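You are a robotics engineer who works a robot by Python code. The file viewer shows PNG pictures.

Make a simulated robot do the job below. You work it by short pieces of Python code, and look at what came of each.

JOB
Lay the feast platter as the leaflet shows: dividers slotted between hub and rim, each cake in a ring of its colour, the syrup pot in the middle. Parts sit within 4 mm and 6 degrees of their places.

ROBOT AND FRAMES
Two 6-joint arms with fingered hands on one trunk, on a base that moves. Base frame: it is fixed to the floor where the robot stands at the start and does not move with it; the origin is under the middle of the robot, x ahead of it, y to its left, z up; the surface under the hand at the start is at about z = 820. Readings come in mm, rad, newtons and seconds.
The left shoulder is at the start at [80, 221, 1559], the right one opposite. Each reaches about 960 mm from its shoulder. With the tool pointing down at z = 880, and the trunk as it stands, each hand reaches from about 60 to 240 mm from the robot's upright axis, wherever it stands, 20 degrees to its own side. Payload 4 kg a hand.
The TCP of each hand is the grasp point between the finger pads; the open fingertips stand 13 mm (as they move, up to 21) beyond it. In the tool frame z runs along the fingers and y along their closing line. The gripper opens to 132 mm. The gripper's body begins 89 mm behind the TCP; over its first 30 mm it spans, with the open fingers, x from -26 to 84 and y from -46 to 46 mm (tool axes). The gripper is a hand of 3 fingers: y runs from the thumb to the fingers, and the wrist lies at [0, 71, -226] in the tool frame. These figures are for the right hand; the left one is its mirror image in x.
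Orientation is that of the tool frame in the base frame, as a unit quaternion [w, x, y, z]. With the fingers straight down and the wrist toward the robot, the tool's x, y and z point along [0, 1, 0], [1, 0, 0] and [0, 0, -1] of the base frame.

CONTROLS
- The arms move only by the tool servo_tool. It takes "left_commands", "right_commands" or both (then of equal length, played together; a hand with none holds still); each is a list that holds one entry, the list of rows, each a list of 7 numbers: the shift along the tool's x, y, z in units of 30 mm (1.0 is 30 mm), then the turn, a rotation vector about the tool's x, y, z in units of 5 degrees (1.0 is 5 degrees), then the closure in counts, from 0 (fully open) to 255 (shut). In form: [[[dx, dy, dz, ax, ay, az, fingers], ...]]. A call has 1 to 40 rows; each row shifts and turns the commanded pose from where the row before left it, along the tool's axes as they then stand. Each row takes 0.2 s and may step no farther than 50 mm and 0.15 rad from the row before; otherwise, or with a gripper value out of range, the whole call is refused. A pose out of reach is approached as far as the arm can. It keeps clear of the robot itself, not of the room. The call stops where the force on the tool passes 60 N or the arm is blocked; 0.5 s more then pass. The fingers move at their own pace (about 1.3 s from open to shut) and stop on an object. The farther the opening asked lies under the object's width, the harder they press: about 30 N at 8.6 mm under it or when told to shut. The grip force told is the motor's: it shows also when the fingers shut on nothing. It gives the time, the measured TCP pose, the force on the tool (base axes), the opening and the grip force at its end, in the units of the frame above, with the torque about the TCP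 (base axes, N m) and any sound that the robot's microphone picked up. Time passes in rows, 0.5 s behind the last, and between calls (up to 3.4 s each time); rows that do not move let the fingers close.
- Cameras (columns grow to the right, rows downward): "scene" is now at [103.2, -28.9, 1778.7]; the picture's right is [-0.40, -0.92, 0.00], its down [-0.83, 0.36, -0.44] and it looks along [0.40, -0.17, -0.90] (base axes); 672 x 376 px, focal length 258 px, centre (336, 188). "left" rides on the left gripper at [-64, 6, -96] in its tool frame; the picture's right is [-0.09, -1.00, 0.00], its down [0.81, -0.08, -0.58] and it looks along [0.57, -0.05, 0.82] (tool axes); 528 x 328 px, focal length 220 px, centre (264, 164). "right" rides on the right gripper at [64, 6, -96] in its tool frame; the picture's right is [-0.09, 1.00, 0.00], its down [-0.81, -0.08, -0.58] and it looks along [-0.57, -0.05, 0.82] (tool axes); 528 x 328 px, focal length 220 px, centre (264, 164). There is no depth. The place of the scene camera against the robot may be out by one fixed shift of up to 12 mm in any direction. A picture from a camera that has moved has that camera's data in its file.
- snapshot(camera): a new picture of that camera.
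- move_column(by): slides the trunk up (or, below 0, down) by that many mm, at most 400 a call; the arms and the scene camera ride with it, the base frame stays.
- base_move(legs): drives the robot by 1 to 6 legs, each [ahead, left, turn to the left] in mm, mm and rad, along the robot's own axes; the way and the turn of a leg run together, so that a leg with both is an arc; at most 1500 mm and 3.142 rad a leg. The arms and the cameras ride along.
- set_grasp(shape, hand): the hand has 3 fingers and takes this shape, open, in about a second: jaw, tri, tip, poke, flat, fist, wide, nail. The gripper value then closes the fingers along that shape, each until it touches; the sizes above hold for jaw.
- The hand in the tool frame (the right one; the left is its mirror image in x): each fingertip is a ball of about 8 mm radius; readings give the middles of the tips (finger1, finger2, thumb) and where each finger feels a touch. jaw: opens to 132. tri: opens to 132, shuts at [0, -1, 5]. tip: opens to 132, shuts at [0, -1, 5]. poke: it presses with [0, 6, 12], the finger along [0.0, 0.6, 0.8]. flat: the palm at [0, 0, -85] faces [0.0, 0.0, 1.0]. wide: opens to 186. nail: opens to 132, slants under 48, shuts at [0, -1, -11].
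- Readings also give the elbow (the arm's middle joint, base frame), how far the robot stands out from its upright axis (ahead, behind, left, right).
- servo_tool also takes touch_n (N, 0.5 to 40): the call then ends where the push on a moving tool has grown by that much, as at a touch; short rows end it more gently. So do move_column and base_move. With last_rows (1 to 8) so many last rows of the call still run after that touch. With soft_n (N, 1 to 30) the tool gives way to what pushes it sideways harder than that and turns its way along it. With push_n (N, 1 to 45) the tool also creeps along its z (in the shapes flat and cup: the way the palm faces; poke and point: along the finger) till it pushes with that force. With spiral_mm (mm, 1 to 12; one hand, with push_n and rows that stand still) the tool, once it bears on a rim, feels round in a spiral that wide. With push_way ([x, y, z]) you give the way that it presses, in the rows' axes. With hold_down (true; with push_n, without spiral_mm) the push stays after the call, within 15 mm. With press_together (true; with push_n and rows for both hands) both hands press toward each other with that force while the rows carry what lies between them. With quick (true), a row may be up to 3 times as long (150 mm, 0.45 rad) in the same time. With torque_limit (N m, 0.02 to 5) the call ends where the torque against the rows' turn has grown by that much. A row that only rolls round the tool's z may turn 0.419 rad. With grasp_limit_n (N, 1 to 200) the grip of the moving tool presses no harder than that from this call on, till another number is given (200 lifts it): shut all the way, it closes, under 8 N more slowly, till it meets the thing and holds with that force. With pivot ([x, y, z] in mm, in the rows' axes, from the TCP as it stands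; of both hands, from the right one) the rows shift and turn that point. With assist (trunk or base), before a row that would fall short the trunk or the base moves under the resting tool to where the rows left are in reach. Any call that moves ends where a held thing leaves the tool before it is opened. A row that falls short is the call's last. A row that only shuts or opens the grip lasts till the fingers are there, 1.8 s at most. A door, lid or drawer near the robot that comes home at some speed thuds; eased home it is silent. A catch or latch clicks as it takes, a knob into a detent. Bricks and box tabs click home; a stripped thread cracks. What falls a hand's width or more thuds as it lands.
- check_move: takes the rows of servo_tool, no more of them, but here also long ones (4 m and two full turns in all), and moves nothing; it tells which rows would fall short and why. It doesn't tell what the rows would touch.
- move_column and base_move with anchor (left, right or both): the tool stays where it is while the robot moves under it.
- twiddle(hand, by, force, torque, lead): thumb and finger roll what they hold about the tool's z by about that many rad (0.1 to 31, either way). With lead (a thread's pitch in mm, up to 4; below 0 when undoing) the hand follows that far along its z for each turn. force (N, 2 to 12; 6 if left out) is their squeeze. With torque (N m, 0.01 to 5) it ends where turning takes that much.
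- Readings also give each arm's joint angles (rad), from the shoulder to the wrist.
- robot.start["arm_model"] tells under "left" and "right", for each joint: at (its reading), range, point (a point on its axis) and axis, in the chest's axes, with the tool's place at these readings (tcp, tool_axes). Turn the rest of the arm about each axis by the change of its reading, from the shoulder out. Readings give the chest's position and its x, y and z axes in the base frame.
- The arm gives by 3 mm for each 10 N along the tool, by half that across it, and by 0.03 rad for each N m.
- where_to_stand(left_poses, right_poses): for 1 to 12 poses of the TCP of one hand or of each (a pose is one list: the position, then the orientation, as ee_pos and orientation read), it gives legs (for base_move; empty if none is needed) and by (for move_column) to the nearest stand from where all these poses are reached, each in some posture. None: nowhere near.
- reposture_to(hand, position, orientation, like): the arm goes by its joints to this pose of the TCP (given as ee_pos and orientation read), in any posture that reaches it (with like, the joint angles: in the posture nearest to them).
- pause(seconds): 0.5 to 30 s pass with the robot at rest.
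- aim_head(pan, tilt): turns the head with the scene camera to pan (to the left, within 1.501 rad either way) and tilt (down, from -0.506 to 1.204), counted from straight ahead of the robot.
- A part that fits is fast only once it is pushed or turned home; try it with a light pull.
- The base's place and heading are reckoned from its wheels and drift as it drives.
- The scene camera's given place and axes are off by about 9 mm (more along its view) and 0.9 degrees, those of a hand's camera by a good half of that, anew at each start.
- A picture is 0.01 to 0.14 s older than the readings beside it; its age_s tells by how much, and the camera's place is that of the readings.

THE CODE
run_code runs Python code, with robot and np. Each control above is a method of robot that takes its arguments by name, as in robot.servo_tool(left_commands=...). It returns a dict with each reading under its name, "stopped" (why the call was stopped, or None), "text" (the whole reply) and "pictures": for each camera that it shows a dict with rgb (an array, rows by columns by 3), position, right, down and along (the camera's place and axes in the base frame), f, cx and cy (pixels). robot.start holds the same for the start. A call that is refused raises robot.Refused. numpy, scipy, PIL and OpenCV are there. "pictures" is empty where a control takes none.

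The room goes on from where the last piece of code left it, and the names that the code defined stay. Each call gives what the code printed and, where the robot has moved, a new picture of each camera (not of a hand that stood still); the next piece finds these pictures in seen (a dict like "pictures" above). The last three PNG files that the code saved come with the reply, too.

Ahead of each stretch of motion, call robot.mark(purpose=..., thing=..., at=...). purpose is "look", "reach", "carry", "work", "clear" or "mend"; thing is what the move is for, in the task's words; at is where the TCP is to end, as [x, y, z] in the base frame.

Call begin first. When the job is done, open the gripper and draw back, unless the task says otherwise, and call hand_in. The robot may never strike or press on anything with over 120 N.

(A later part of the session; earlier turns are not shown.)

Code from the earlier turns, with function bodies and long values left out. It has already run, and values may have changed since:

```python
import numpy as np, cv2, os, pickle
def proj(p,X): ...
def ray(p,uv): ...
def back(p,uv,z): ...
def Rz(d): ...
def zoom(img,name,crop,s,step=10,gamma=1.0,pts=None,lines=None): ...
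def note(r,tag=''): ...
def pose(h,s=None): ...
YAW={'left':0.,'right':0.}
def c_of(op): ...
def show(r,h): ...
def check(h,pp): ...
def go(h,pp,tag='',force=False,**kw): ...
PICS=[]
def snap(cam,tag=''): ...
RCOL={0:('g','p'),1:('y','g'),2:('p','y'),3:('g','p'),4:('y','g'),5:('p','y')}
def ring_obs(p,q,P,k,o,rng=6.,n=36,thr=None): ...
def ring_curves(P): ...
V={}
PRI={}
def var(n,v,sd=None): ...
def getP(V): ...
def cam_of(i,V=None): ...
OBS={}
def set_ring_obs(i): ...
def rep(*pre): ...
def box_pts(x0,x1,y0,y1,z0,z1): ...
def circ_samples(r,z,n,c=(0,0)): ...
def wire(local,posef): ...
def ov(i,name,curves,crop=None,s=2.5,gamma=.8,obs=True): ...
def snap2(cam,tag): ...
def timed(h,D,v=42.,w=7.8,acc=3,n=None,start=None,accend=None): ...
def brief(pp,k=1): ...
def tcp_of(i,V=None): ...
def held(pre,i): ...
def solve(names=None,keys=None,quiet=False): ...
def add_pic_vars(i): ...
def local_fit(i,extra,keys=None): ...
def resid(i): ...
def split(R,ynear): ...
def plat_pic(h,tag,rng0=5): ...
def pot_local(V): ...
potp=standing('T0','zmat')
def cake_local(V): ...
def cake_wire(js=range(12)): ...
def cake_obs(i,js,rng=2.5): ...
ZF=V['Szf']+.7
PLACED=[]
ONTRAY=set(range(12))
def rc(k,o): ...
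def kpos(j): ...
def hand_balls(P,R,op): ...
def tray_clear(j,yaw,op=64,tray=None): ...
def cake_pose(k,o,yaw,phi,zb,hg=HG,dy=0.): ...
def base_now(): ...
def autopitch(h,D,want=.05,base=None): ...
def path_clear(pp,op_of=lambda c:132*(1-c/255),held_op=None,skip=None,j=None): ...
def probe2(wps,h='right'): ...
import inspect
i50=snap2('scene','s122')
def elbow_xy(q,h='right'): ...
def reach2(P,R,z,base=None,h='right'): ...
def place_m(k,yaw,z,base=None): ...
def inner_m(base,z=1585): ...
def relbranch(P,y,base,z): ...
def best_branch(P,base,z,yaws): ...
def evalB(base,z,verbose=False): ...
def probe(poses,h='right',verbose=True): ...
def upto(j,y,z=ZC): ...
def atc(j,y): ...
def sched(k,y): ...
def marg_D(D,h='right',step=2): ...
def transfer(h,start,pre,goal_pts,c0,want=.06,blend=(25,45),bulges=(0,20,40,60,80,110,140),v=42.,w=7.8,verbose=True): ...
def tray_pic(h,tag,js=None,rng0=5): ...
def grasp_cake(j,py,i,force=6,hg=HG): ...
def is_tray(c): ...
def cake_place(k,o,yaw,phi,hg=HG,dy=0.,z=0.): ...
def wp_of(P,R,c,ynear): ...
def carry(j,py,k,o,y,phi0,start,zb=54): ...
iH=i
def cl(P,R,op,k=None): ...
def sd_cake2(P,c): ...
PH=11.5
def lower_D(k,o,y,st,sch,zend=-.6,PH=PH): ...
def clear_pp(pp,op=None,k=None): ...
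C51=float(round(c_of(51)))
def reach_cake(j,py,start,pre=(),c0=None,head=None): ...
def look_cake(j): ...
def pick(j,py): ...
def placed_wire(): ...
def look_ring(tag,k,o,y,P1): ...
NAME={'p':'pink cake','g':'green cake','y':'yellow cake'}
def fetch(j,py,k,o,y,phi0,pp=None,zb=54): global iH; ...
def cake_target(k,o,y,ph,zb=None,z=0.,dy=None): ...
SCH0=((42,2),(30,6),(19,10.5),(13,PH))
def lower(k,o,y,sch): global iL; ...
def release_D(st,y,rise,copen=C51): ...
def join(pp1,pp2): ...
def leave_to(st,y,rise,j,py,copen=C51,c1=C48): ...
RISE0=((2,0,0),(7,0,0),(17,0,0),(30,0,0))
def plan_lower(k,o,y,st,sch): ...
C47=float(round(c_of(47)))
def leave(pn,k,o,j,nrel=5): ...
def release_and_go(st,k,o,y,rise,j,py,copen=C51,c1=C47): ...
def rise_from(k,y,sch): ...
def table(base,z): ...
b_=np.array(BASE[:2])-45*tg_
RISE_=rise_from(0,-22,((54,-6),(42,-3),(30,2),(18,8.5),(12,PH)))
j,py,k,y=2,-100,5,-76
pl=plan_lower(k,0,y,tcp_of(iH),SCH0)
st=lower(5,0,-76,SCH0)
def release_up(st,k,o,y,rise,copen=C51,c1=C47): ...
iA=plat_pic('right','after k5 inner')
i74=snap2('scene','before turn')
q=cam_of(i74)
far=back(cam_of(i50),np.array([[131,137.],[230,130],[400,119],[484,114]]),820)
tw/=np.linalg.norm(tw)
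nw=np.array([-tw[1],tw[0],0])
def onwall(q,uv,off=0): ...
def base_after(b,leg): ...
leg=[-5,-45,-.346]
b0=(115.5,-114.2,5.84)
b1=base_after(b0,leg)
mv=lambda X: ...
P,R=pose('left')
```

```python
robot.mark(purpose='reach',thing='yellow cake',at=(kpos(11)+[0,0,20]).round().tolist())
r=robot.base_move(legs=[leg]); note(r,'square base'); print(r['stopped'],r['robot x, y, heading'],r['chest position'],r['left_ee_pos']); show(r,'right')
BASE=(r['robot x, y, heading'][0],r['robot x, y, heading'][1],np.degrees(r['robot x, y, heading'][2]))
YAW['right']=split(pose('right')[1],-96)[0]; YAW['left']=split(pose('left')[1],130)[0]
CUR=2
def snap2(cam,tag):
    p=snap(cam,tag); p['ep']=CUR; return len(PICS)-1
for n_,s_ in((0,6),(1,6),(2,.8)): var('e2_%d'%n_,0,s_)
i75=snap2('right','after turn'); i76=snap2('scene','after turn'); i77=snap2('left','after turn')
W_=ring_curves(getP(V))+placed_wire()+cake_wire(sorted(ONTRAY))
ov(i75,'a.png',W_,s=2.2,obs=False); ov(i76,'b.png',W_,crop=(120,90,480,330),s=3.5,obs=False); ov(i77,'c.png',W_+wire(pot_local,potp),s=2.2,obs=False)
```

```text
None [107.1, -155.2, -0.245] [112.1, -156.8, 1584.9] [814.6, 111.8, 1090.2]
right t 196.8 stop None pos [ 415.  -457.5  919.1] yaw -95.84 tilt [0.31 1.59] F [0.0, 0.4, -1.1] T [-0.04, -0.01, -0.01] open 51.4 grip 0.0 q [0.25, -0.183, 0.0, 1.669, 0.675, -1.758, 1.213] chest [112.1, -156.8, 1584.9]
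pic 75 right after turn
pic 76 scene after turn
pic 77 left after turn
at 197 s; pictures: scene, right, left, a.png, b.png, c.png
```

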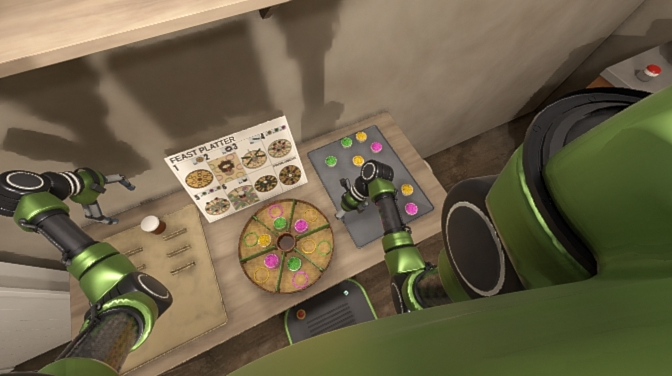

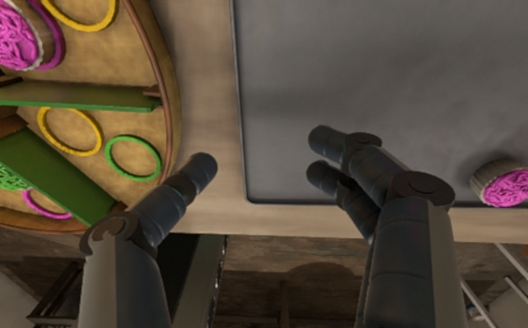

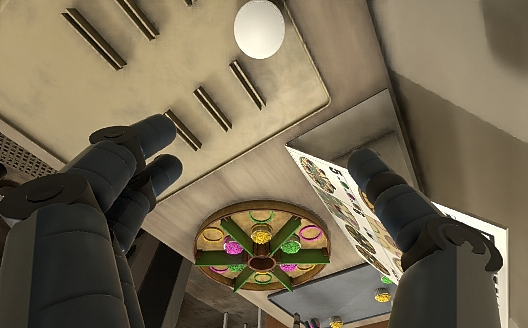

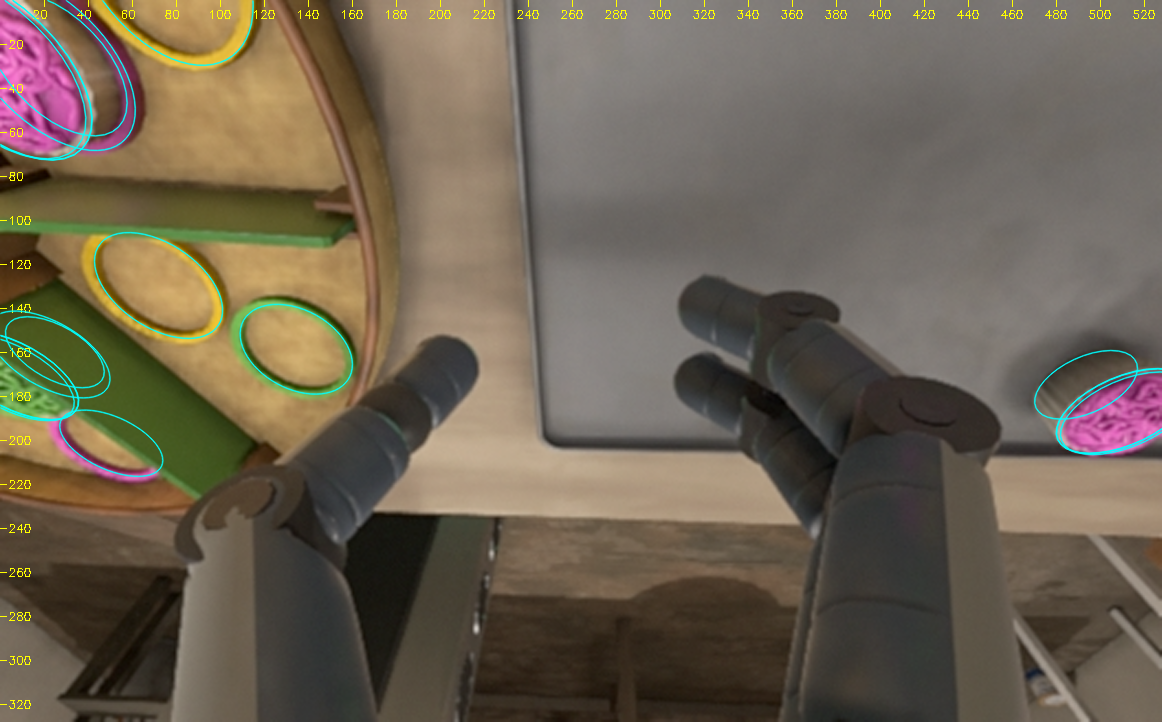

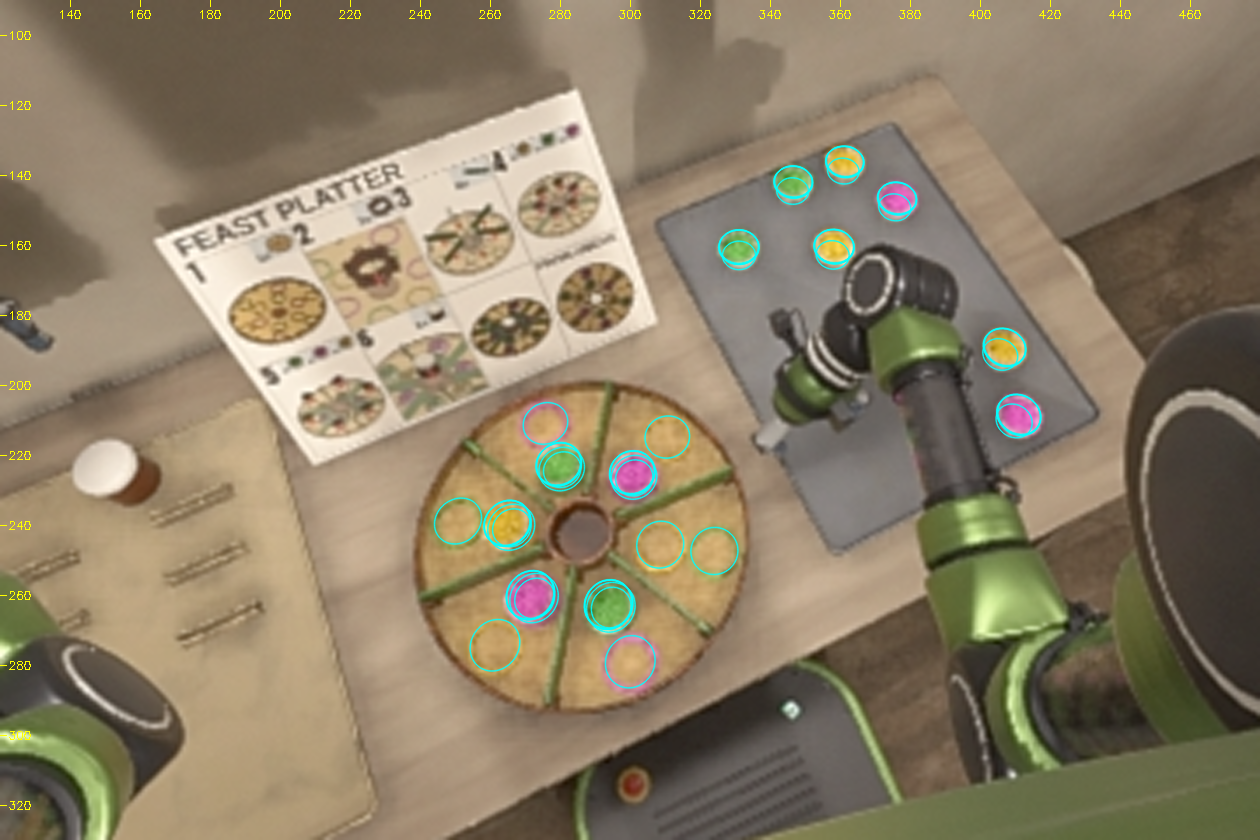

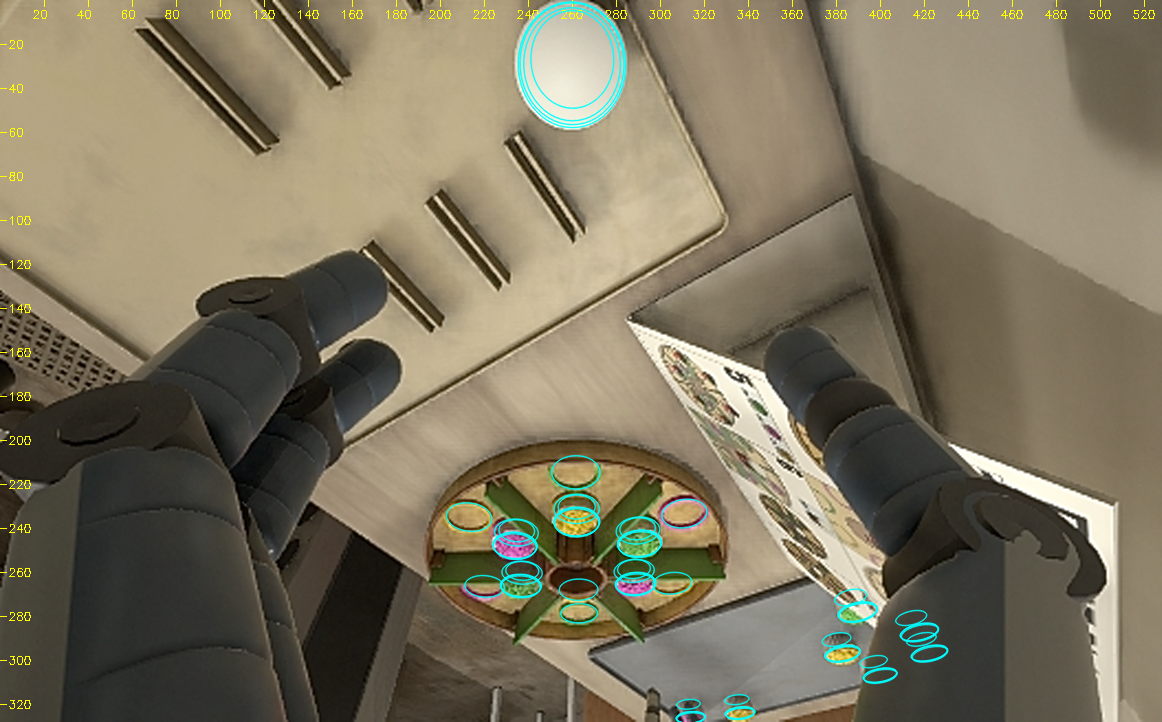

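```python
def ring_update(i,rng=2.):
    p=PICS[i]; q=cam_of(i); P=getP(V)
    O=[(k,o,ring_obs(p,q,P,k,o,rng)) for k in range(6) for o in (0,1) if (k,o) not in PLACED]; p['ringobs']=[x for x in O if x[2] is not None]
    if p['ringobs']: set_ring_obs(i)
I=[i75,i76,i77]
for i_ in I:
    add_pic_vars(i_)
    for k_ in range(6): PRI['p%d_%d'%(i_,k_)]=(0,.8 if k_<3 else .1)
for rng in(4,3,2):
    for i_ in I:
        ring_update(i_,rng)
        if i_!=i77: cake_obs(i_,sorted(ONTRAY),rng)
    solve(['e2_0','e2_1','e2_2']+['p%d_%d'%(i_,k_) for i_ in I for k_ in range(6)],[k_ for k_ in OBS if k_[0] in I],quiet=True)
for i_ in I: resid(i_)
rep('e2_')
print([(a,round(tray_clear(11,a),1)) for a in range(-170,-99,10)])
j,py,k,y=11,-130,4,-133
pp=reach_cake(j,py,tcp_of(i75)); brief(pp); print(path_clear(pp,j=j))
pc,P1=carry(j,py,k,0,y,0,atc(j,py)); brief(pc)
probe([x[:2] for x in pp[1]]+[atc(j,py)]+[x[:2] for x in pc[1]]+[cake_pose(k,0,y,ph,zb)[2:] for zb,ph in SCH0+((4,PH),)])
```

```text
rings n98 0.40 | K3 n16 0.26  dp [-0.85  0.83  0.53 -0.14 -0.14  0.05]
rings n218 0.24 | K0 n53 0.46 | K3 n60 0.43 | K4 n50 0.46 | K5 n54 0.32 | K8 n12 0.28 | K9 n23 0.32 | K11 n18 0.19  dp [ 0.76 -0.41 -1.03  0.04 -0.08 -0.04]
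rings n131 0.24  dp [ 0.08 -0.44 -0.04  0.03 -0.01  0.07]
e2_0=-0.26(0.64) e2_1=-0.70(0.64) e2_2=-0.07(0.06)
[(-170, np.float64(16.4)), (-160, np.float64(23.3)), (-150, np.float64(30.7)), (-140, np.float64(38.1)), (-130, np.float64(45.3)), (-120, np.float64(52.4)), (-110, np.float64(51.9)), (-100, np.float64(44.6))]
transfer margin 0.22 bulge 0 fy 0.50 tilt 2
[(412, -472, 918, -97, 2), (408, -497, 916, -101, 1), (402, -533, 914, -105, 1), (396, -570, 911, -110, 1), (389, -607, 908, -115, 1), (383, -644, 906, -119, 1), (377, -681, 903, -124, 0), (372, -712, 898, -128, 0), (369, -727, 884, -130, 0), (369, -729, 874, -130, 0)]

transfer margin 0.22 bulge 0 fy 0.50 tilt 0
[(369, -729, 861, -130, 0), (369, -728, 887, -130, 0), (373, -696, 905, -130, 0), (379, -656, 906, -130, 0), (384, -617, 906, -131, 0), (389, -577, 906, -131, 0), (394, -538, 905, -131, 0), (400, -498, 905, -132, 0), (405, -459, 905, -132, 0), (410, -420, 905, -132, 0), (415, -380, 905, -132, 0), (421, -341, 905, -133, 0), (425, -307, 905, -133, 0), (428, -284, 905, -133, 0), (430, -273, 905, -133, 0)]
every row is in reach
at 197 s; pictures: scene
```

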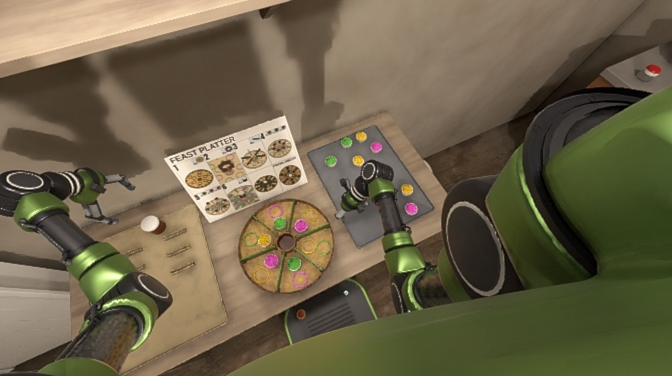

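```python
fetch(j,py,k,0,y,0,pp)
pl=plan_lower(k,0,y,tcp_of(iH),SCH0); print(clear_pp(pl,42.5)); print(check('right',pl)[:300])
```

```text
right t 199.4 stop None pos [ 368.7 -728.1  872.5] yaw -129.77 tilt [-0.18  0.19] F [0.2, -0.6, 0.1] T [-0.01, -0.02, 0.03] open 63.3 grip 0.0 q [0.88, 0.213, 0.0, 1.089, 0.625, -1.627, 1.073] chest [112.5, -156.6, 1584.9]
   rows 10 err [-0.18  0.79 -1.14] log 59
pic 78 right over cake 11
K3 n22 0.47 | K11 n17 0.45  dp [ 0.2  -0.14  0.74 -0.02 -0.   -0.09]
cake 11 moved [0.28 0.02] hand-cake [ 0.66 -1.09 46.85] n 18
right t 202.7 stop None pos [ 369.9 -726.1  845.5] yaw -129.77 tilt [-0.18  0.19] F [0.0, 0.0, 0.9] T [0.01, -0.01, -0.01] open 40.3 grip 6.1 q [0.876, 0.248, 0.0, 0.955, 0.625, -1.545, 1.018] chest [111.6, -156.9, 1584.2]
   rows 5 err [ 0.09  2.   -2.14] log 60
[[11.7, 28.8, 4.8], [-12.4, 29.0, 4.8], [-0.4, -29.3, 3.7]] [[10.0, 22.8, 4.5], [-8.3, 22.5, 3.4], [-1.3, -22.3, 3.2]]
pic 79 right holding cake 11
K3 n18 0.25  dp [ 0.55  0.51  0.71  0.03  0.01 -0.03]
grip z 19.49655871964586 [ 0.11  1.17 -1.01]
transfer margin 0.22 bulge 0 fy 0.50 tilt 0
right t 206.3 stop None pos [ 431.  -270.7  903. ] yaw -133.18 tilt [ 0.34 -0.38] F [0.6, 0.0, -0.4] T [-0.02, 0.01, -0.03] open 40.4 grip 5.6 q [-0.515, -0.309, 0.0, 1.735, 0.452, -0.852, 2.393] chest [112.2, -155.3, 1584.4]
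   rows 15 err [ 1.3   2.37 -1.5 ] log 61
[[11.7, 28.8, 4.8], [-11.7, 28.9, 5.1], [-0.6, -28.2, 4.0]] [[9.8, 22.7, 3.8], [-9.1, 22.9, 4.7], [-0.9, -21.8, 2.5]]
pic 80 right cake 11 over k4/0
rings n46 0.36  dp [-1.02 -0.06 -0.5  -0.02 -0.07  0.21]
hover err [ 1.6   1.17 -1.47] (np.float64(-133.1104974874502), array([-0.  , -0.01,  0.  ]))
hub 3.7 fins 7.7 div 11.3 ring 0.7 floor 4.2
every row is in reach
right fingertips at the last pose, as now bent (base frame): [[417.0, -303.0, 842.0], [400.0, -286.0, 842.0], [446.0, -254.0, 854.0]]
at 206 s; pictures: scene, right, a11.png, b.png
```

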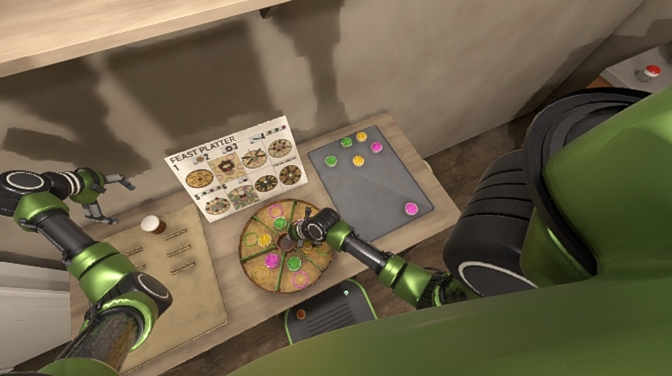

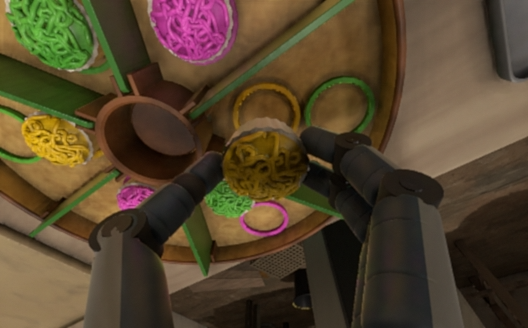

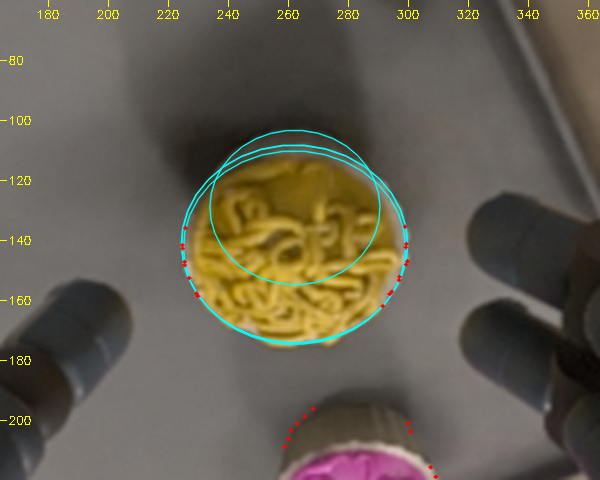

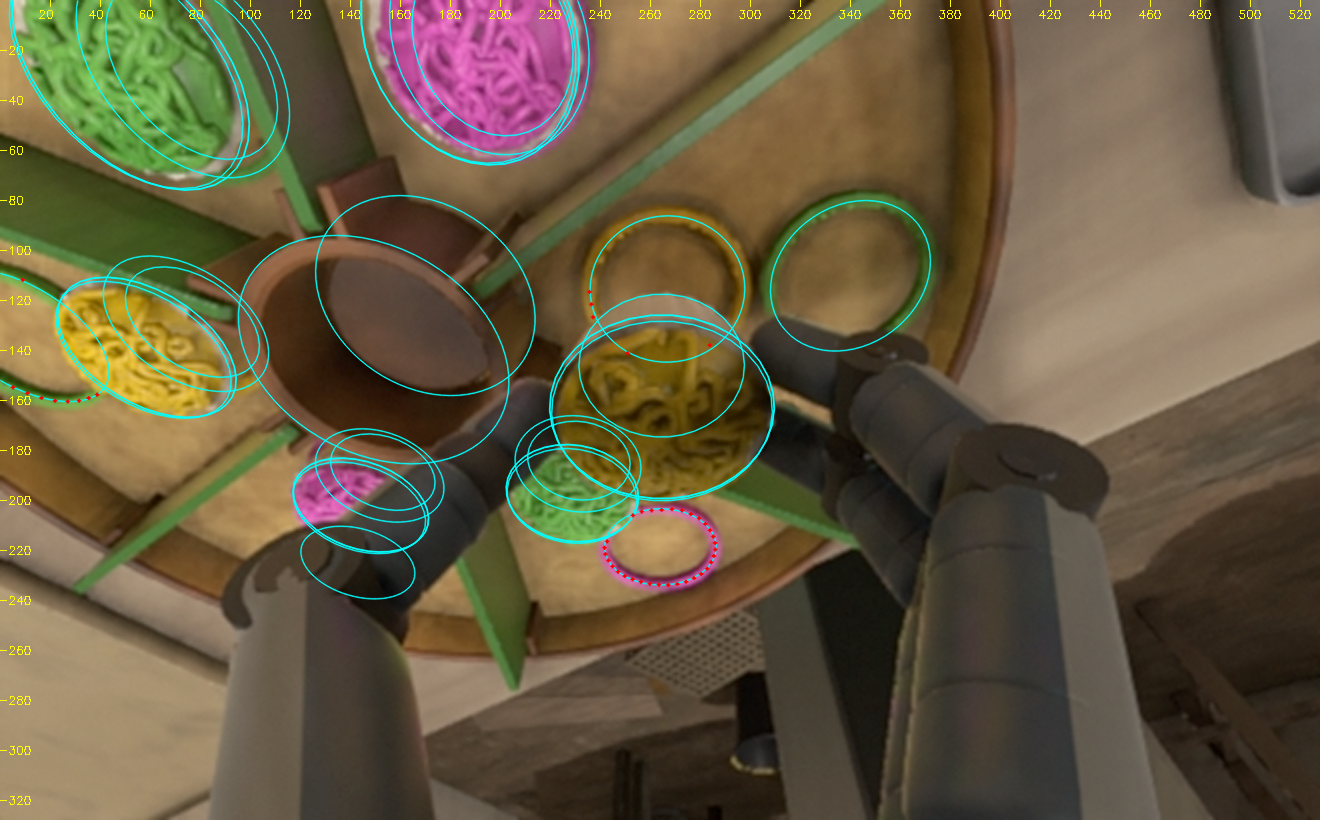

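```python
src=inspect.getsource(ring_obs).replace("if np.percentile(samp(lum,uv),30)<55: continue","if np.percentile(samp(lum,uv),30)<28 or ('occ' in p and samp(p['occ'],uv[len(s)//2-8:len(s)//2+9]).max()>.3): continue")
exec(src)
def occ_mask(i,holding):
    p=PICS[i]; q=cam_of(i); H,W=p['rgb'].shape[:2]; M=np.zeros((H,W),np.uint8); parts=[]
    def add(B):
        if ((B-q['position'])@q['along']).min()>8: cv2.fillConvexPoly(M,cv2.convexHull(np.clip(proj(q,B),-1e4,1e4).astype(np.int32)),1)
    ck=np.r_[circ_samples(21,0,24)[0],circ_samples(25.5,20,24)[0],circ_samples(20,28,24)[0]]
    for x in PLACED: add(rc(*x)+ck)
    c=np.r_[V['Pcx'],V['Pcy'],ZF]; add(c+np.r_[circ_samples(36.5,0,24)[0],circ_samples(36.5,40,24)[0]])
    for k_ in range(6): add(c+box_pts(36,173,-2.8,2.8,0,42)@Rz(V['Pth']+30+60*k_).T)
    if p['cam']=='right':
        if holding: o_,R_=held('C',i)(V); add(o_+ck@R_.T)
        B_,r_=hand_balls(*tcp_of(i),p['S']['right_opening'])
        for b,rr in zip(B_,r_):
            d=(b-q['position'])@q['along']; cv2.circle(M,tuple(proj(q,b).astype(int).tolist()),int(q['f']*(rr+1)/d),1,-1)
    p['occ']=M.astype(float)
def plat_fit(i,rng0=5,holding=None):
    if holding is None: holding=PICS[i]['S']['right_grasp_force']>3
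    for k_ in range(6): PRI['p%d_%d'%(i,k_)]=(0,1. if k_<3 else .15)
    for rng in(rng0,3,2):
        occ_mask(i,holding); ring_update(i,rng)
        if (i,'rings') in OBS: local_fit(i,[])
    resid(i); print('   ',[(k_,o_,len(ob)) for k_,o_,ob in PICS[i]['ringobs']])
def plat_pic(h,tag,rng0=5):
    i=snap2(h,tag); add_pic_vars(i); plat_fit(i,rng0); return i
old=tcp_of(iH)[0]; plat_fit(iH); print(tcp_of(iH)[0]-old)
ov(iH,'b.png',ring_curves(getP(V))+wire(cake_local,held('C',iH)),crop=(180,50,400,260),s=5)
```

```text
rings n83 0.24  dp [-2.14 -0.39 -0.   -0.04 -0.2   0.05]
    [(1, 1, 10), (3, 1, 25), (4, 0, 23), (4, 1, 25)]
[-0.75 -0.25  0.37]
at 206 s; pictures: b.png
```

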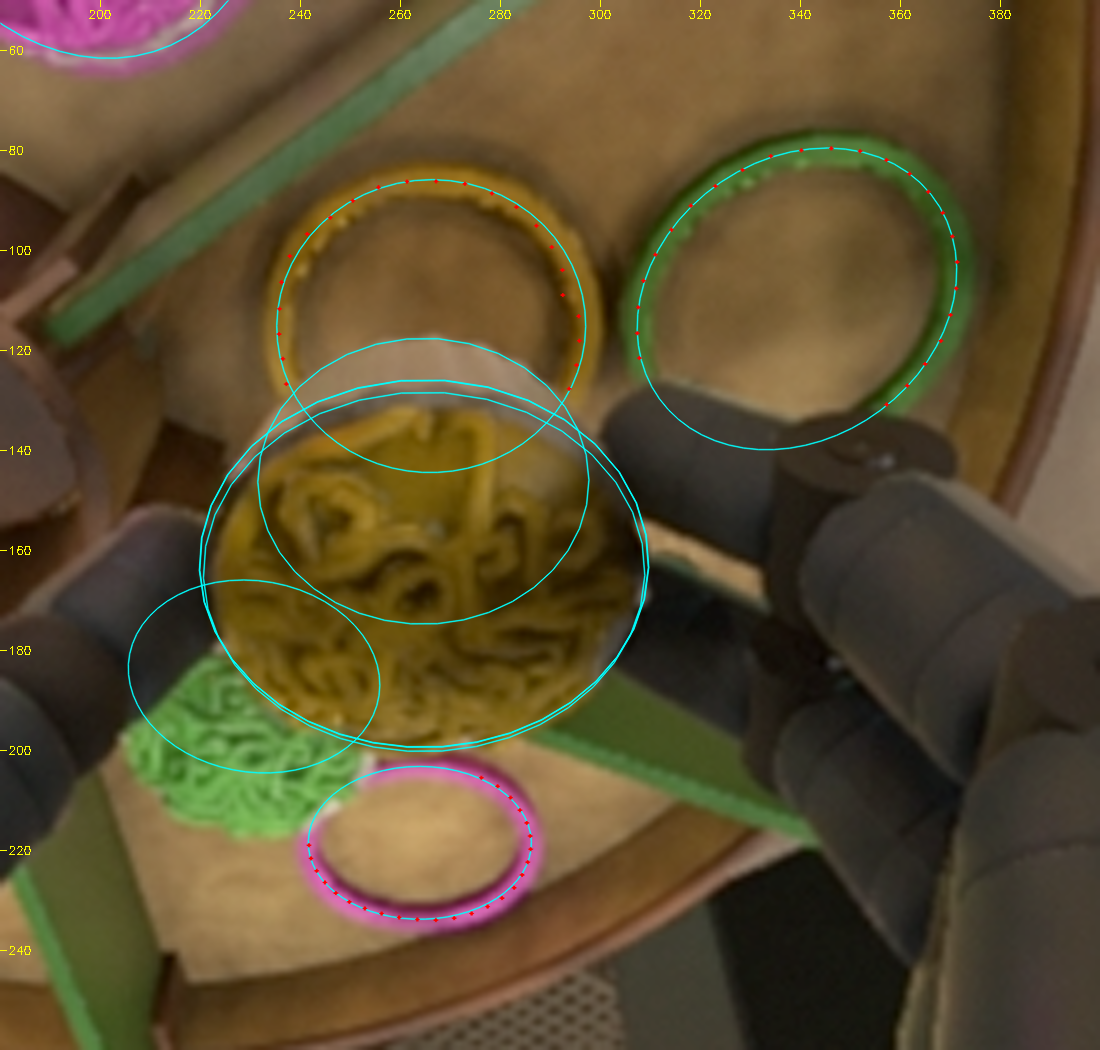

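```python
st=lower(4,0,-133,SCH0)
j,py,k,y=3,-125,3,-98
pn=leave_to(st,-133,RISE0,j,py,c1=C47); brief(pn); print(path_clear(pn,j=j)); print(check('right',pn)[:300])
pc,P1=carry(j,py,k,1,y,0,atc(j,py)); brief(pc)
probe([x[:2] for x in pn[1]]+[atc(j,py)]+[x[:2] for x in pc[1]]+[cake_place(k,1,y,0)[2:]])
print(cl(*cake_place(k,1,y,0)[2:],52))
```

```text
lower clear: hub 3.7 fins 7.7 div 11.3 ring 0.7 floor 4.2
right t 209.3 stop None pos [ 428.6 -275.6  853. ] yaw -133.03 tilt [7.56 8.3 ] F [-0.5, -0.3, -0.8] T [0.01, 0.01, 0.02] open 40.4 grip 5.8 q [-0.387, -0.337, 0.0, 1.543, 0.927, -0.658, 1.866] chest [112.0, -155.4, 1584.4]
   rows 12 err [ 1.24 -0.02 -0.33] log 62
[[11.7, 28.8, 4.8], [-11.7, 28.9, 5.1], [-0.6, -28.2, 4.0]] [[9.5, 23.4, 4.3], [-8.6, 23.2, 4.1], [-0.9, -21.8, 2.9]]
pic 81 right in k4/0
rings n35 0.30  dp [-0.68  1.01  0.75 -0.01 -0.07 -0.16]
    [(3, 1, 15), (4, 0, 13), (4, 1, 7)]
set err [-0.08  0.02 -1.22] hub 3.4 fins 7.6 ring 0.4 floor 3.8
transfer margin 0.10 bulge 20 fy 0.50 tilt 11
[(427, -276, 853, -133, 11), (427, -276, 855, -133, 11), (427, -276, 860, -133, 11), (427, -276, 870, -133, 11), (427, -276, 883, -133, 11), (426, -281, 900, -133, 9), (418, -319, 905, -132, 8), (409, -357, 905, -132, 7), (401, -396, 904, -131, 6), (391, -434, 904, -130, 6), (381, -472, 903, -129, 5), (368, -509, 902, -129, 4), (355, -546, 902, -128, 3), (340, -583, 901, -127, 2), (325, -619, 901, -126, 1), (309, -655, 900, -126, 1), (298, -681, 889, -125, 0), (298, -682, 874, -125, 0)]
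hub 0.4 fins 6.1 div 9.7 ring -0.8 floor 3.4
every row is in reach
right fingertips at the last pose, as now bent (base frame): [[293.0, -712.0, 867.0], [274.0, -698.0, 867.0], [315.0, -659.0, 868.0]]
transfer margin 0.05 bulge -40 fy 0.50 tilt 0
[(298, -682, 861, -125, 0), (298, -681, 888, -125, 0), (307, -648, 906, -123, 0), (317, -609, 906, -121, 0), (328, -570, 906, -119, 0), (337, -531, 906, -117, 0), (344, -491, 905, -115, 0), (349, -451, 905, -112, 0), (352, -410, 905, -110, 0), (354, -370, 905, -108, 0), (354, -330, 905, -106, 0), (354, -289, 905, -104, 0), (353, -249, 905, -102, 0), (351, -214, 905, -100, 0), (350, -191, 905, -99, 0), (349, -179, 905, -98, 0)]
every row is in reach
ring 4.5 floor 7.0
at 209 s; pictures: scene, right, c.png
```

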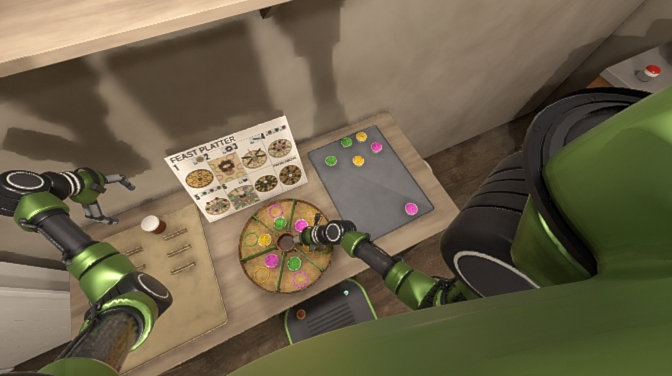

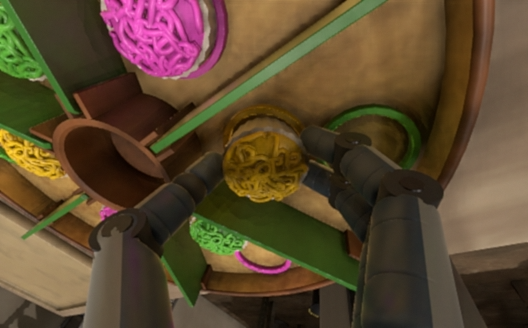

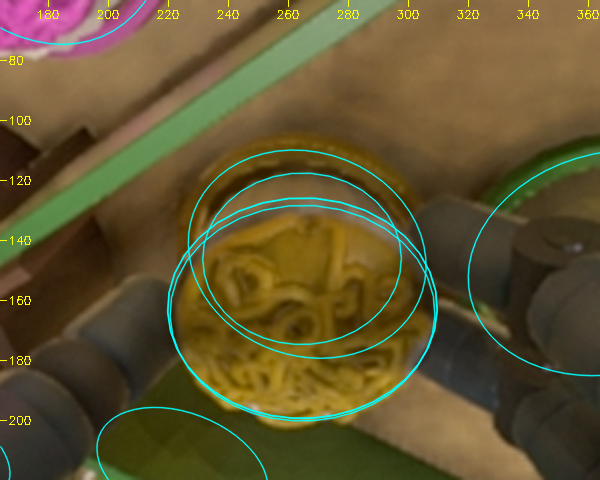

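```python
C49=float(round(c_of(49.5)))
release_and_go(st,4,0,-133,((2.5,0,0),(8,0,.3),(18,0,.5),(31,0,.5)),j,py,copen=C49)
fetch(j,py,k,1,y,0)
pl=plan_lower(k,1,y,tcp_of(iH),((35,0),(15,0))); brief(pl); print(clear_pp(pl,42.5)); print(check('right',pl)[:300])
```

```text
transfer margin 0.10 bulge 20 fy 0.50 tilt 11
leave clear: hub 1.1 fins 6.4 div 10.0 ring -0.8 floor 3.4
right t 210.9 stop None pos [ 428.5 -275.8  852.8] yaw -133.03 tilt [7.52 8.19] F [0.6, 0.9, 2.7] T [-0.07, 0.06, 0.03] open 44.8 grip 0.1 q [-0.387, -0.339, 0.0, 1.543, 0.927, -0.658, 1.864] chest [112.0, -155.1, 1584.5]
   rows 1 err [ 1.22 -0.25 -0.01] log 63
right t 214.9 stop None pos [ 297.7 -682.7  872.4] yaw -124.80 tilt [ 0.18 -0.18] F [0.2, 0.6, 0.8] T [-0.01, 0.0, -0.02] open 63.0 grip 0.1 q [0.991, 0.021, 0.0, 1.328, 0.562, -1.77, 0.935] chest [112.3, -155.6, 1583.5]
   rows 17 err [-0.27 -0.66 -1.24] log 64
pic 82 right over cake 3
K3 n23 0.44  dp [ 0.72  0.3   0.63  0.01 -0.01 -0.01]
cake 3 moved [-0.32 -0.12] hand-cake [ 1.71 -1.62 46.8 ] n 23
right t 218.1 stop None pos [ 298.2 -679.5  845.9] yaw -124.80 tilt [ 0.18 -0.18] F [0.4, -0.1, -0.4] T [-0.01, 0.01, 0.02] open 40.3 grip 6.0 q [0.991, 0.044, 0.0, 1.218, 0.555, -1.696, 0.89] chest [112.2, -155.9, 1583.5]
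   rows 5 err [-0.03  1.84 -1.74] log 65
[[11.5, 28.2, 5.6], [-11.6, 28.2, 4.9], [-0.2, -29.2, 3.7]] [[8.8, 21.8, 3.8], [-9.2, 21.9, 3.8], [0.4, -22.9, 3.8]]
pic 83 right holding cake 3
  dp [0. 0. 0. 0. 0. 0.]
grip z 19.106275564869748 [-0.55 -0.17 -1.79]
transfer margin 0.05 bulge -40 fy 0.50 tilt 0
right t 222.6 stop None pos [ 352.  -177.   902.7] yaw -98.26 tilt [-0.11  0.01] F [0.7, -0.4, -0.5] T [0.04, -0.03, -0.02] open 40.2 grip 6.1 q [-0.843, -0.321, 0.0, 1.745, 0.6, -0.998, 2.093] chest [112.9, -155.3, 1585.0]
   rows 16 err [ 2.63  2.44 -1.8 ] log 66
[[11.5, 28.2, 5.6], [-11.6, 28.2, 4.9], [-0.2, -29.2, 3.7]] [[8.9, 21.6, 4.5], [-9.1, 22.6, 3.6], [-0.4, -22.8, 3.3]]
pic 84 right cake 3 over k3/1
rings n64 0.31  dp [-0.65 -0.75  1.71  0.16 -0.07  0.05]
    [(2, 1, 20), (3, 1, 22), (4, 1, 22)]
hover err [ 2.44  0.1  -0.14] (np.float64(-98.21882785254017), array([ 0.,  0., -0.]))
[(351, -179, 900, -98, 0), (351, -179, 895, -98, 0), (350, -179, 891, -98, 0), (350, -179, 886, -98, 0), (349, -179, 881, -98, 0), (349, -179, 877, -98, 0), (349, -179, 872, -98, 0), (349, -179, 867, -98, 0), (349, -179, 863, -98, 0), (349, -179, 858, -98, 0), (349, -179, 854, -98, 0), (349, -179, 850, -98, 0), (349, -179, 849, -98, 0)]
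rim 10.8 ring 1.2 floor 5.4
every row is in reach
right fingertips at the last pose, as now bent (base frame): [[357.0, -207.0, 844.0], [333.0, -204.0, 844.0], [353.0, -149.0, 845.0]]
at 223 s; pictures: scene, right, a3.png, b.png
```

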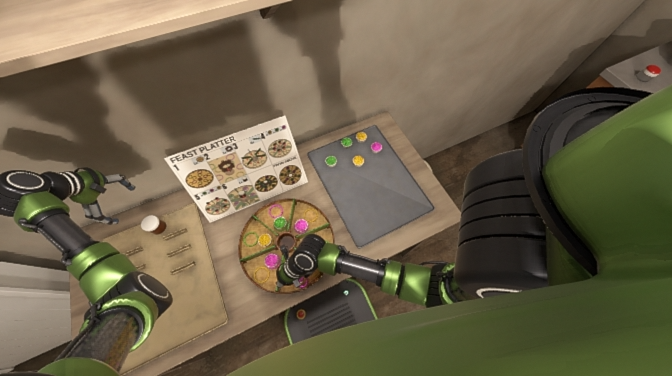

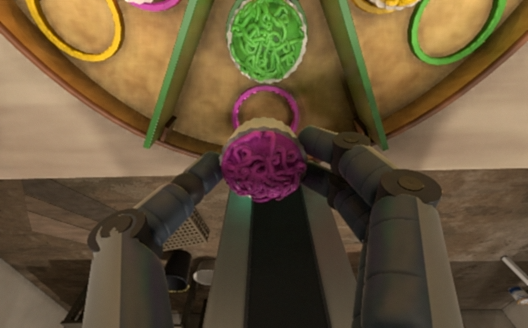

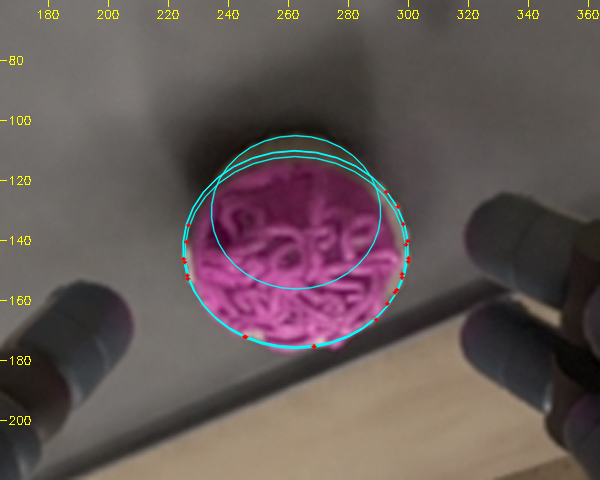

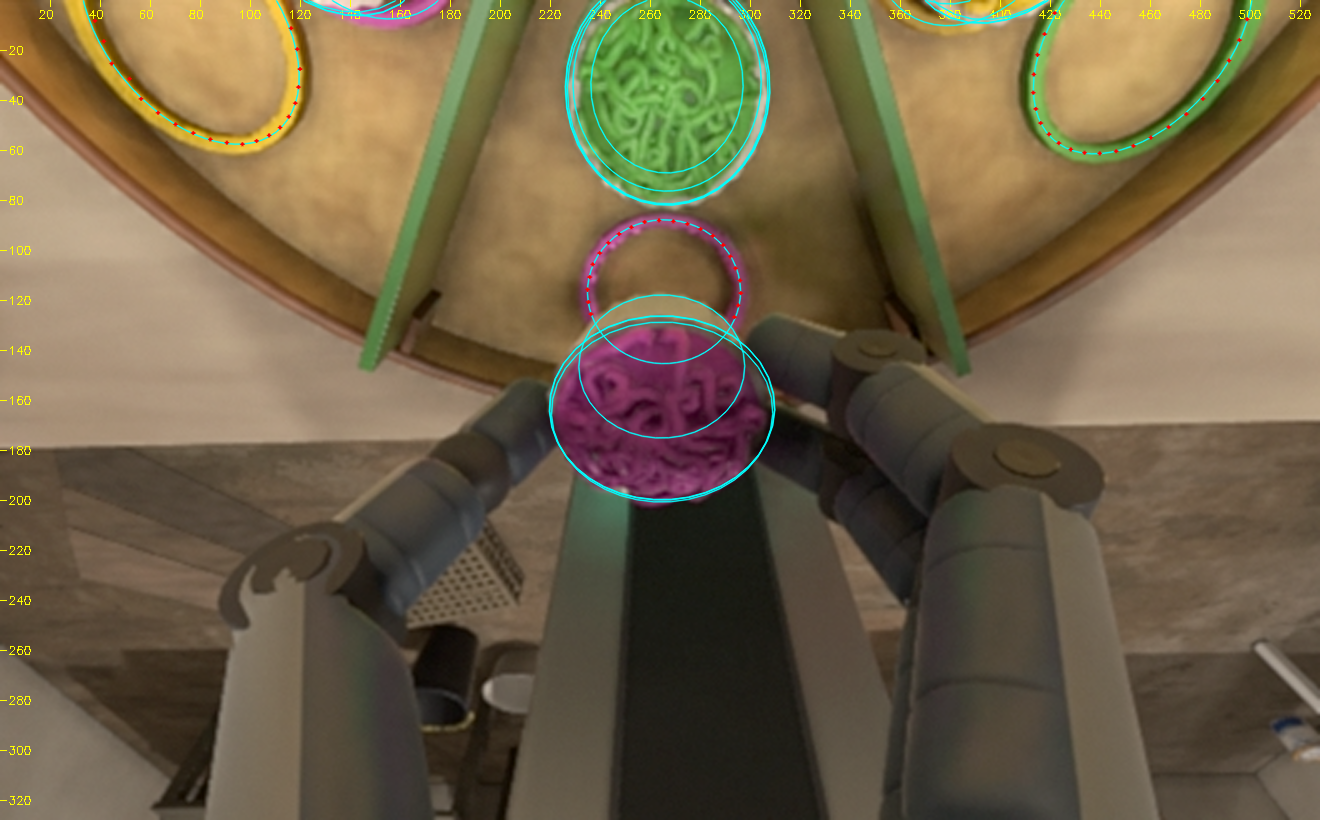

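```python
def plan_lower(k,o,y,st,sch):
    D=lower_D(k,o,y,st,sch,zend=-1.6 if o else -.7,PH=0 if o else PH)
    return timed('right',D,v=5,w=2,acc=1,accend=3)
SCHO=((35,0),(15,0)); RISEO=((4,0,0),(14,0,0),(30,0,0)); C53=float(round(c_of(53)))
st=lower(3,1,-98,SCHO)
print([(a,round(tray_clear(9,a),1)) for a in range(-180,-119,10)])
for a in(-165,-162,-160,-157): print(a,cl(*cake_place(5,1,a,0)[2:],52),round(reach2(*cake_place(5,1,a,0)[2:],1585)[0],2))
j,py,k,y=9,-158,5,-161
pn=leave_to(st,-98,RISEO,j,py,copen=C53,c1=C53); brief(pn); print(path_clear(pn,j=j)); print(check('right',pn)[:300])
pc,P1=carry(j,py,k,1,y,0,atc(j,py)); brief(pc)
probe([x[:2] for x in pn[1]]+[atc(j,py)]+[x[:2] for x in pc[1]]+[cake_place(k,1,y,0)[2:]])
```

```text
lower clear: rim 10.7 ring 0.3 floor 4.5
right t 225.6 stop None pos [ 348.7 -177.8  847.1] yaw -98.26 tilt [-0.02 -0.34] F [-0.5, 0.3, 0.5] T [0.01, 0.01, 0.0] open 40.2 grip 6.4 q [-0.855, -0.278, 0.0, 1.539, 0.658, -0.86, 1.988] chest [112.9, -155.3, 1585.0]
   rows 13 err [-0.67  1.64 -0.91] log 67
[[11.5, 28.2, 5.6], [-11.6, 28.2, 4.9], [-0.2, -29.2, 3.7]] [[9.0, 22.3, 4.5], [-8.7, 21.9, 3.6], [-0.2, -22.6, 3.0]]
pic 85 right in k3/1
rings n28 0.32  dp [-1.41  1.45 -0.14  0.05 -0.02 -0.03]
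    [(2, 1, 7), (3, 1, 10), (4, 1, 11)]
set err [-0.43 -0.17 -2.2 ] ring -0.1 floor 4.0
[(-180, np.float64(28.7)), (-170, np.float64(32.4)), (-160, np.float64(38.0)), (-150, np.float64(42.5)), (-140, np.float64(38.4)), (-130, np.float64(36.5)), (-120, np.float64(33.6))]
-165 rim 7.3 ring 4.5 floor 7.0 0.2
-162 rim 5.6 ring 4.5 floor 7.0 0.3
-160 rim 4.5 ring 4.5 floor 7.0 0.37
-157 rim 2.8 ring 4.5 floor 7.0 0.41
transfer margin 0.42 bulge 0 fy 0.50 tilt 0
[(349, -180, 847, -98, 0), (349, -180, 851, -98, 0), (349, -180, 861, -98, 0), (349, -180, 877, -98, 0), (350, -181, 897, -99, 0), (367, -214, 906, -103, 0), (385, -249, 905, -107, 0), (403, -283, 905, -111, 0), (421, -318, 904, -116, 0), (439, -353, 904, -120, 0), (457, -388, 903, -124, 0), (475, -423, 903, -129, 0), (494, -457, 902, -133, 0), (512, -492, 902, -137, 0), (530, -527, 901, -142, 0), (548, -562, 901, -146, 0), (566, -597, 900, -150, 0), (584, -631, 900, -155, 0), (597, -657, 889, -158, 0), (598, -657, 874, -158, 0)]
rim 9.4 div 12.3 ring 2.5 floor 4.0
every row is in reach
right fingertips at the last pose, as now bent (base frame): [[580.0, -675.0, 869.0], [571.0, -653.0, 869.0], [628.0, -642.0, 870.0]]
transfer margin 0.23 bulge 0 fy 0.50 tilt 0
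[(598, -657, 861, -158, 0), (597, -656, 889, -158, 0), (589, -621, 906, -158, 0), (580, -581, 906, -159, 0), (570, -541, 905, -159, 0), (561, -500, 905, -160, 0), (551, -460, 905, -160, 0), (542, -420, 905, -160, 0), (534, -385, 905, -161, 0), (528, -362, 905, -161, 0), (526, -350, 905, -161, 0)]
every row is in reach
at 226 s; pictures: scene, right, c.png
```

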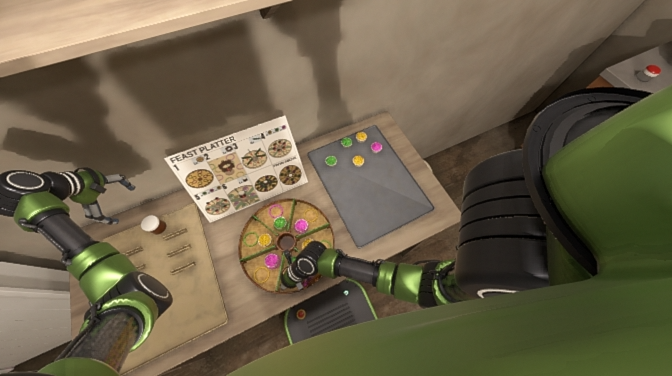

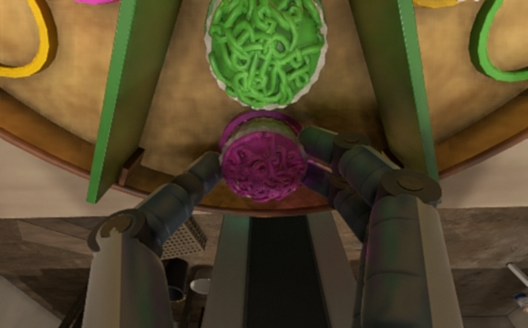

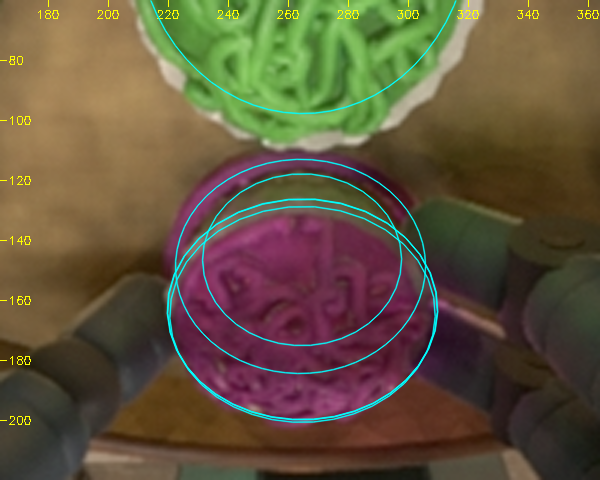

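```python
y=-163
release_and_go(st,3,1,-98,RISEO,j,py,copen=C53,c1=C53)
fetch(j,py,k,1,y,0)
pl=plan_lower(k,1,y,tcp_of(iH),SCHO); print(clear_pp(pl,42.5)); print(check('right',pl)[:300])
```

```text
transfer margin 0.42 bulge 0 fy 0.50 tilt 0
leave clear: rim 9.4 div 12.3 ring 2.5 floor 4.0
right t 226.6 stop None pos [ 348.8 -177.9  847. ] yaw -98.26 tilt [-0.02 -0.34] F [-0.4, -0.1, 0.6] T [0.01, 0.0, 0.02] open 52.0 grip 0.0 q [-0.855, -0.278, 0.0, 1.539, 0.658, -0.86, 1.986] chest [112.9, -155.3, 1585.0]
   rows 1 err [-0.14  1.71 -0.41] log 68
right t 231.4 stop None pos [ 600.6 -653.9  873.1] yaw -157.25 tilt [ 0. -0.] F [-0.3, 0.1, 0.0] T [-0.01, -0.02, 0.0] open 63.0 grip 0.0 q [0.389, 0.419, 0.0, 0.787, 0.747, -0.946, 1.74] chest [113.7, -156.9, 1584.7]
   rows 19 err [ 2.98  3.54 -0.54] log 69
pic 86 right over cake 9
K4 n26 0.61 | K5 n18 0.68 | K9 n24 0.56  dp [-1.    1.85  1.48 -0.   -0.02  0.02]
cake 9 moved [-0.27  0.15] hand-cake [ 2.94  1.6  47.66] n 25
right t 234.5 stop None pos [ 598.5 -655.5  846.7] yaw -158.24 tilt [ 0.09 -0.06] F [0.7, 0.2, 0.4] T [-0.02, -0.01, -0.05] open 42.3 grip 6.1 q [0.389, 0.496, 0.0, 0.565, 0.827, -0.834, 1.621] chest [113.7, -156.8, 1584.7]
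   rows 5 err [ 0.22  1.42 -0.94] log 70
[[12.5, 29.2, 5.4], [-12.3, 29.3, 5.6], [0.1, -29.1, 3.1]] [[9.5, 22.8, 4.2], [-8.1, 22.9, 4.1], [-1.1, -22.1, 2.1]]
pic 87 right holding cake 9
K4 n17 0.63 | K5 n5 0.57  dp [-0.09  0.56  0.09 -0.02 -0.03  0.04]
grip z 19.838563470057807 [ 0.34  0.79 -0.32]
transfer margin 0.20 bulge 0 fy 0.50 tilt 0
right t 238.1 stop None pos [ 526.2 -349.1  904.4] yaw -163.01 tilt [-0.02  0.16] F [-0.4, 0.0, -1.5] T [-0.01, -0.01, 0.01] open 42.3 grip 6.4 q [-0.3, -0.134, 0.0, 1.588, 0.223, -0.78, 2.8] chest [113.1, -156.4, 1584.1]
   rows 11 err [ 0.56  1.4  -0.1 ] log 71
[[12.5, 29.2, 5.4], [-12.3, 29.3, 5.6], [0.1, -29.1, 3.1]] [[9.9, 24.0, 3.5], [-7.5, 23.3, 3.5], [-1.3, -22.0, 2.1]]
pic 88 right cake 9 over k5/1
rings n68 0.22  dp [-0.45  1.58  0.18  0.01  0.04  0.06]
    [(0, 1, 17), (1, 1, 12), (2, 1, 5), (4, 1, 12), (5, 1, 22)]
hover err [0.39 0.   0.61] (np.float64(-163.0705097327519), array([0.01, 0.  , 0.  ]))
rim 6.8 ring 1.0 floor 5.2
every row is in reach
right fingertips at the last pose, as now bent (base frame): [[502.0, -369.0, 842.0], [495.0, -346.0, 842.0], [554.0, -341.0, 844.0]]
at 238 s; pictures: scene, right, a9.png, b.png
```

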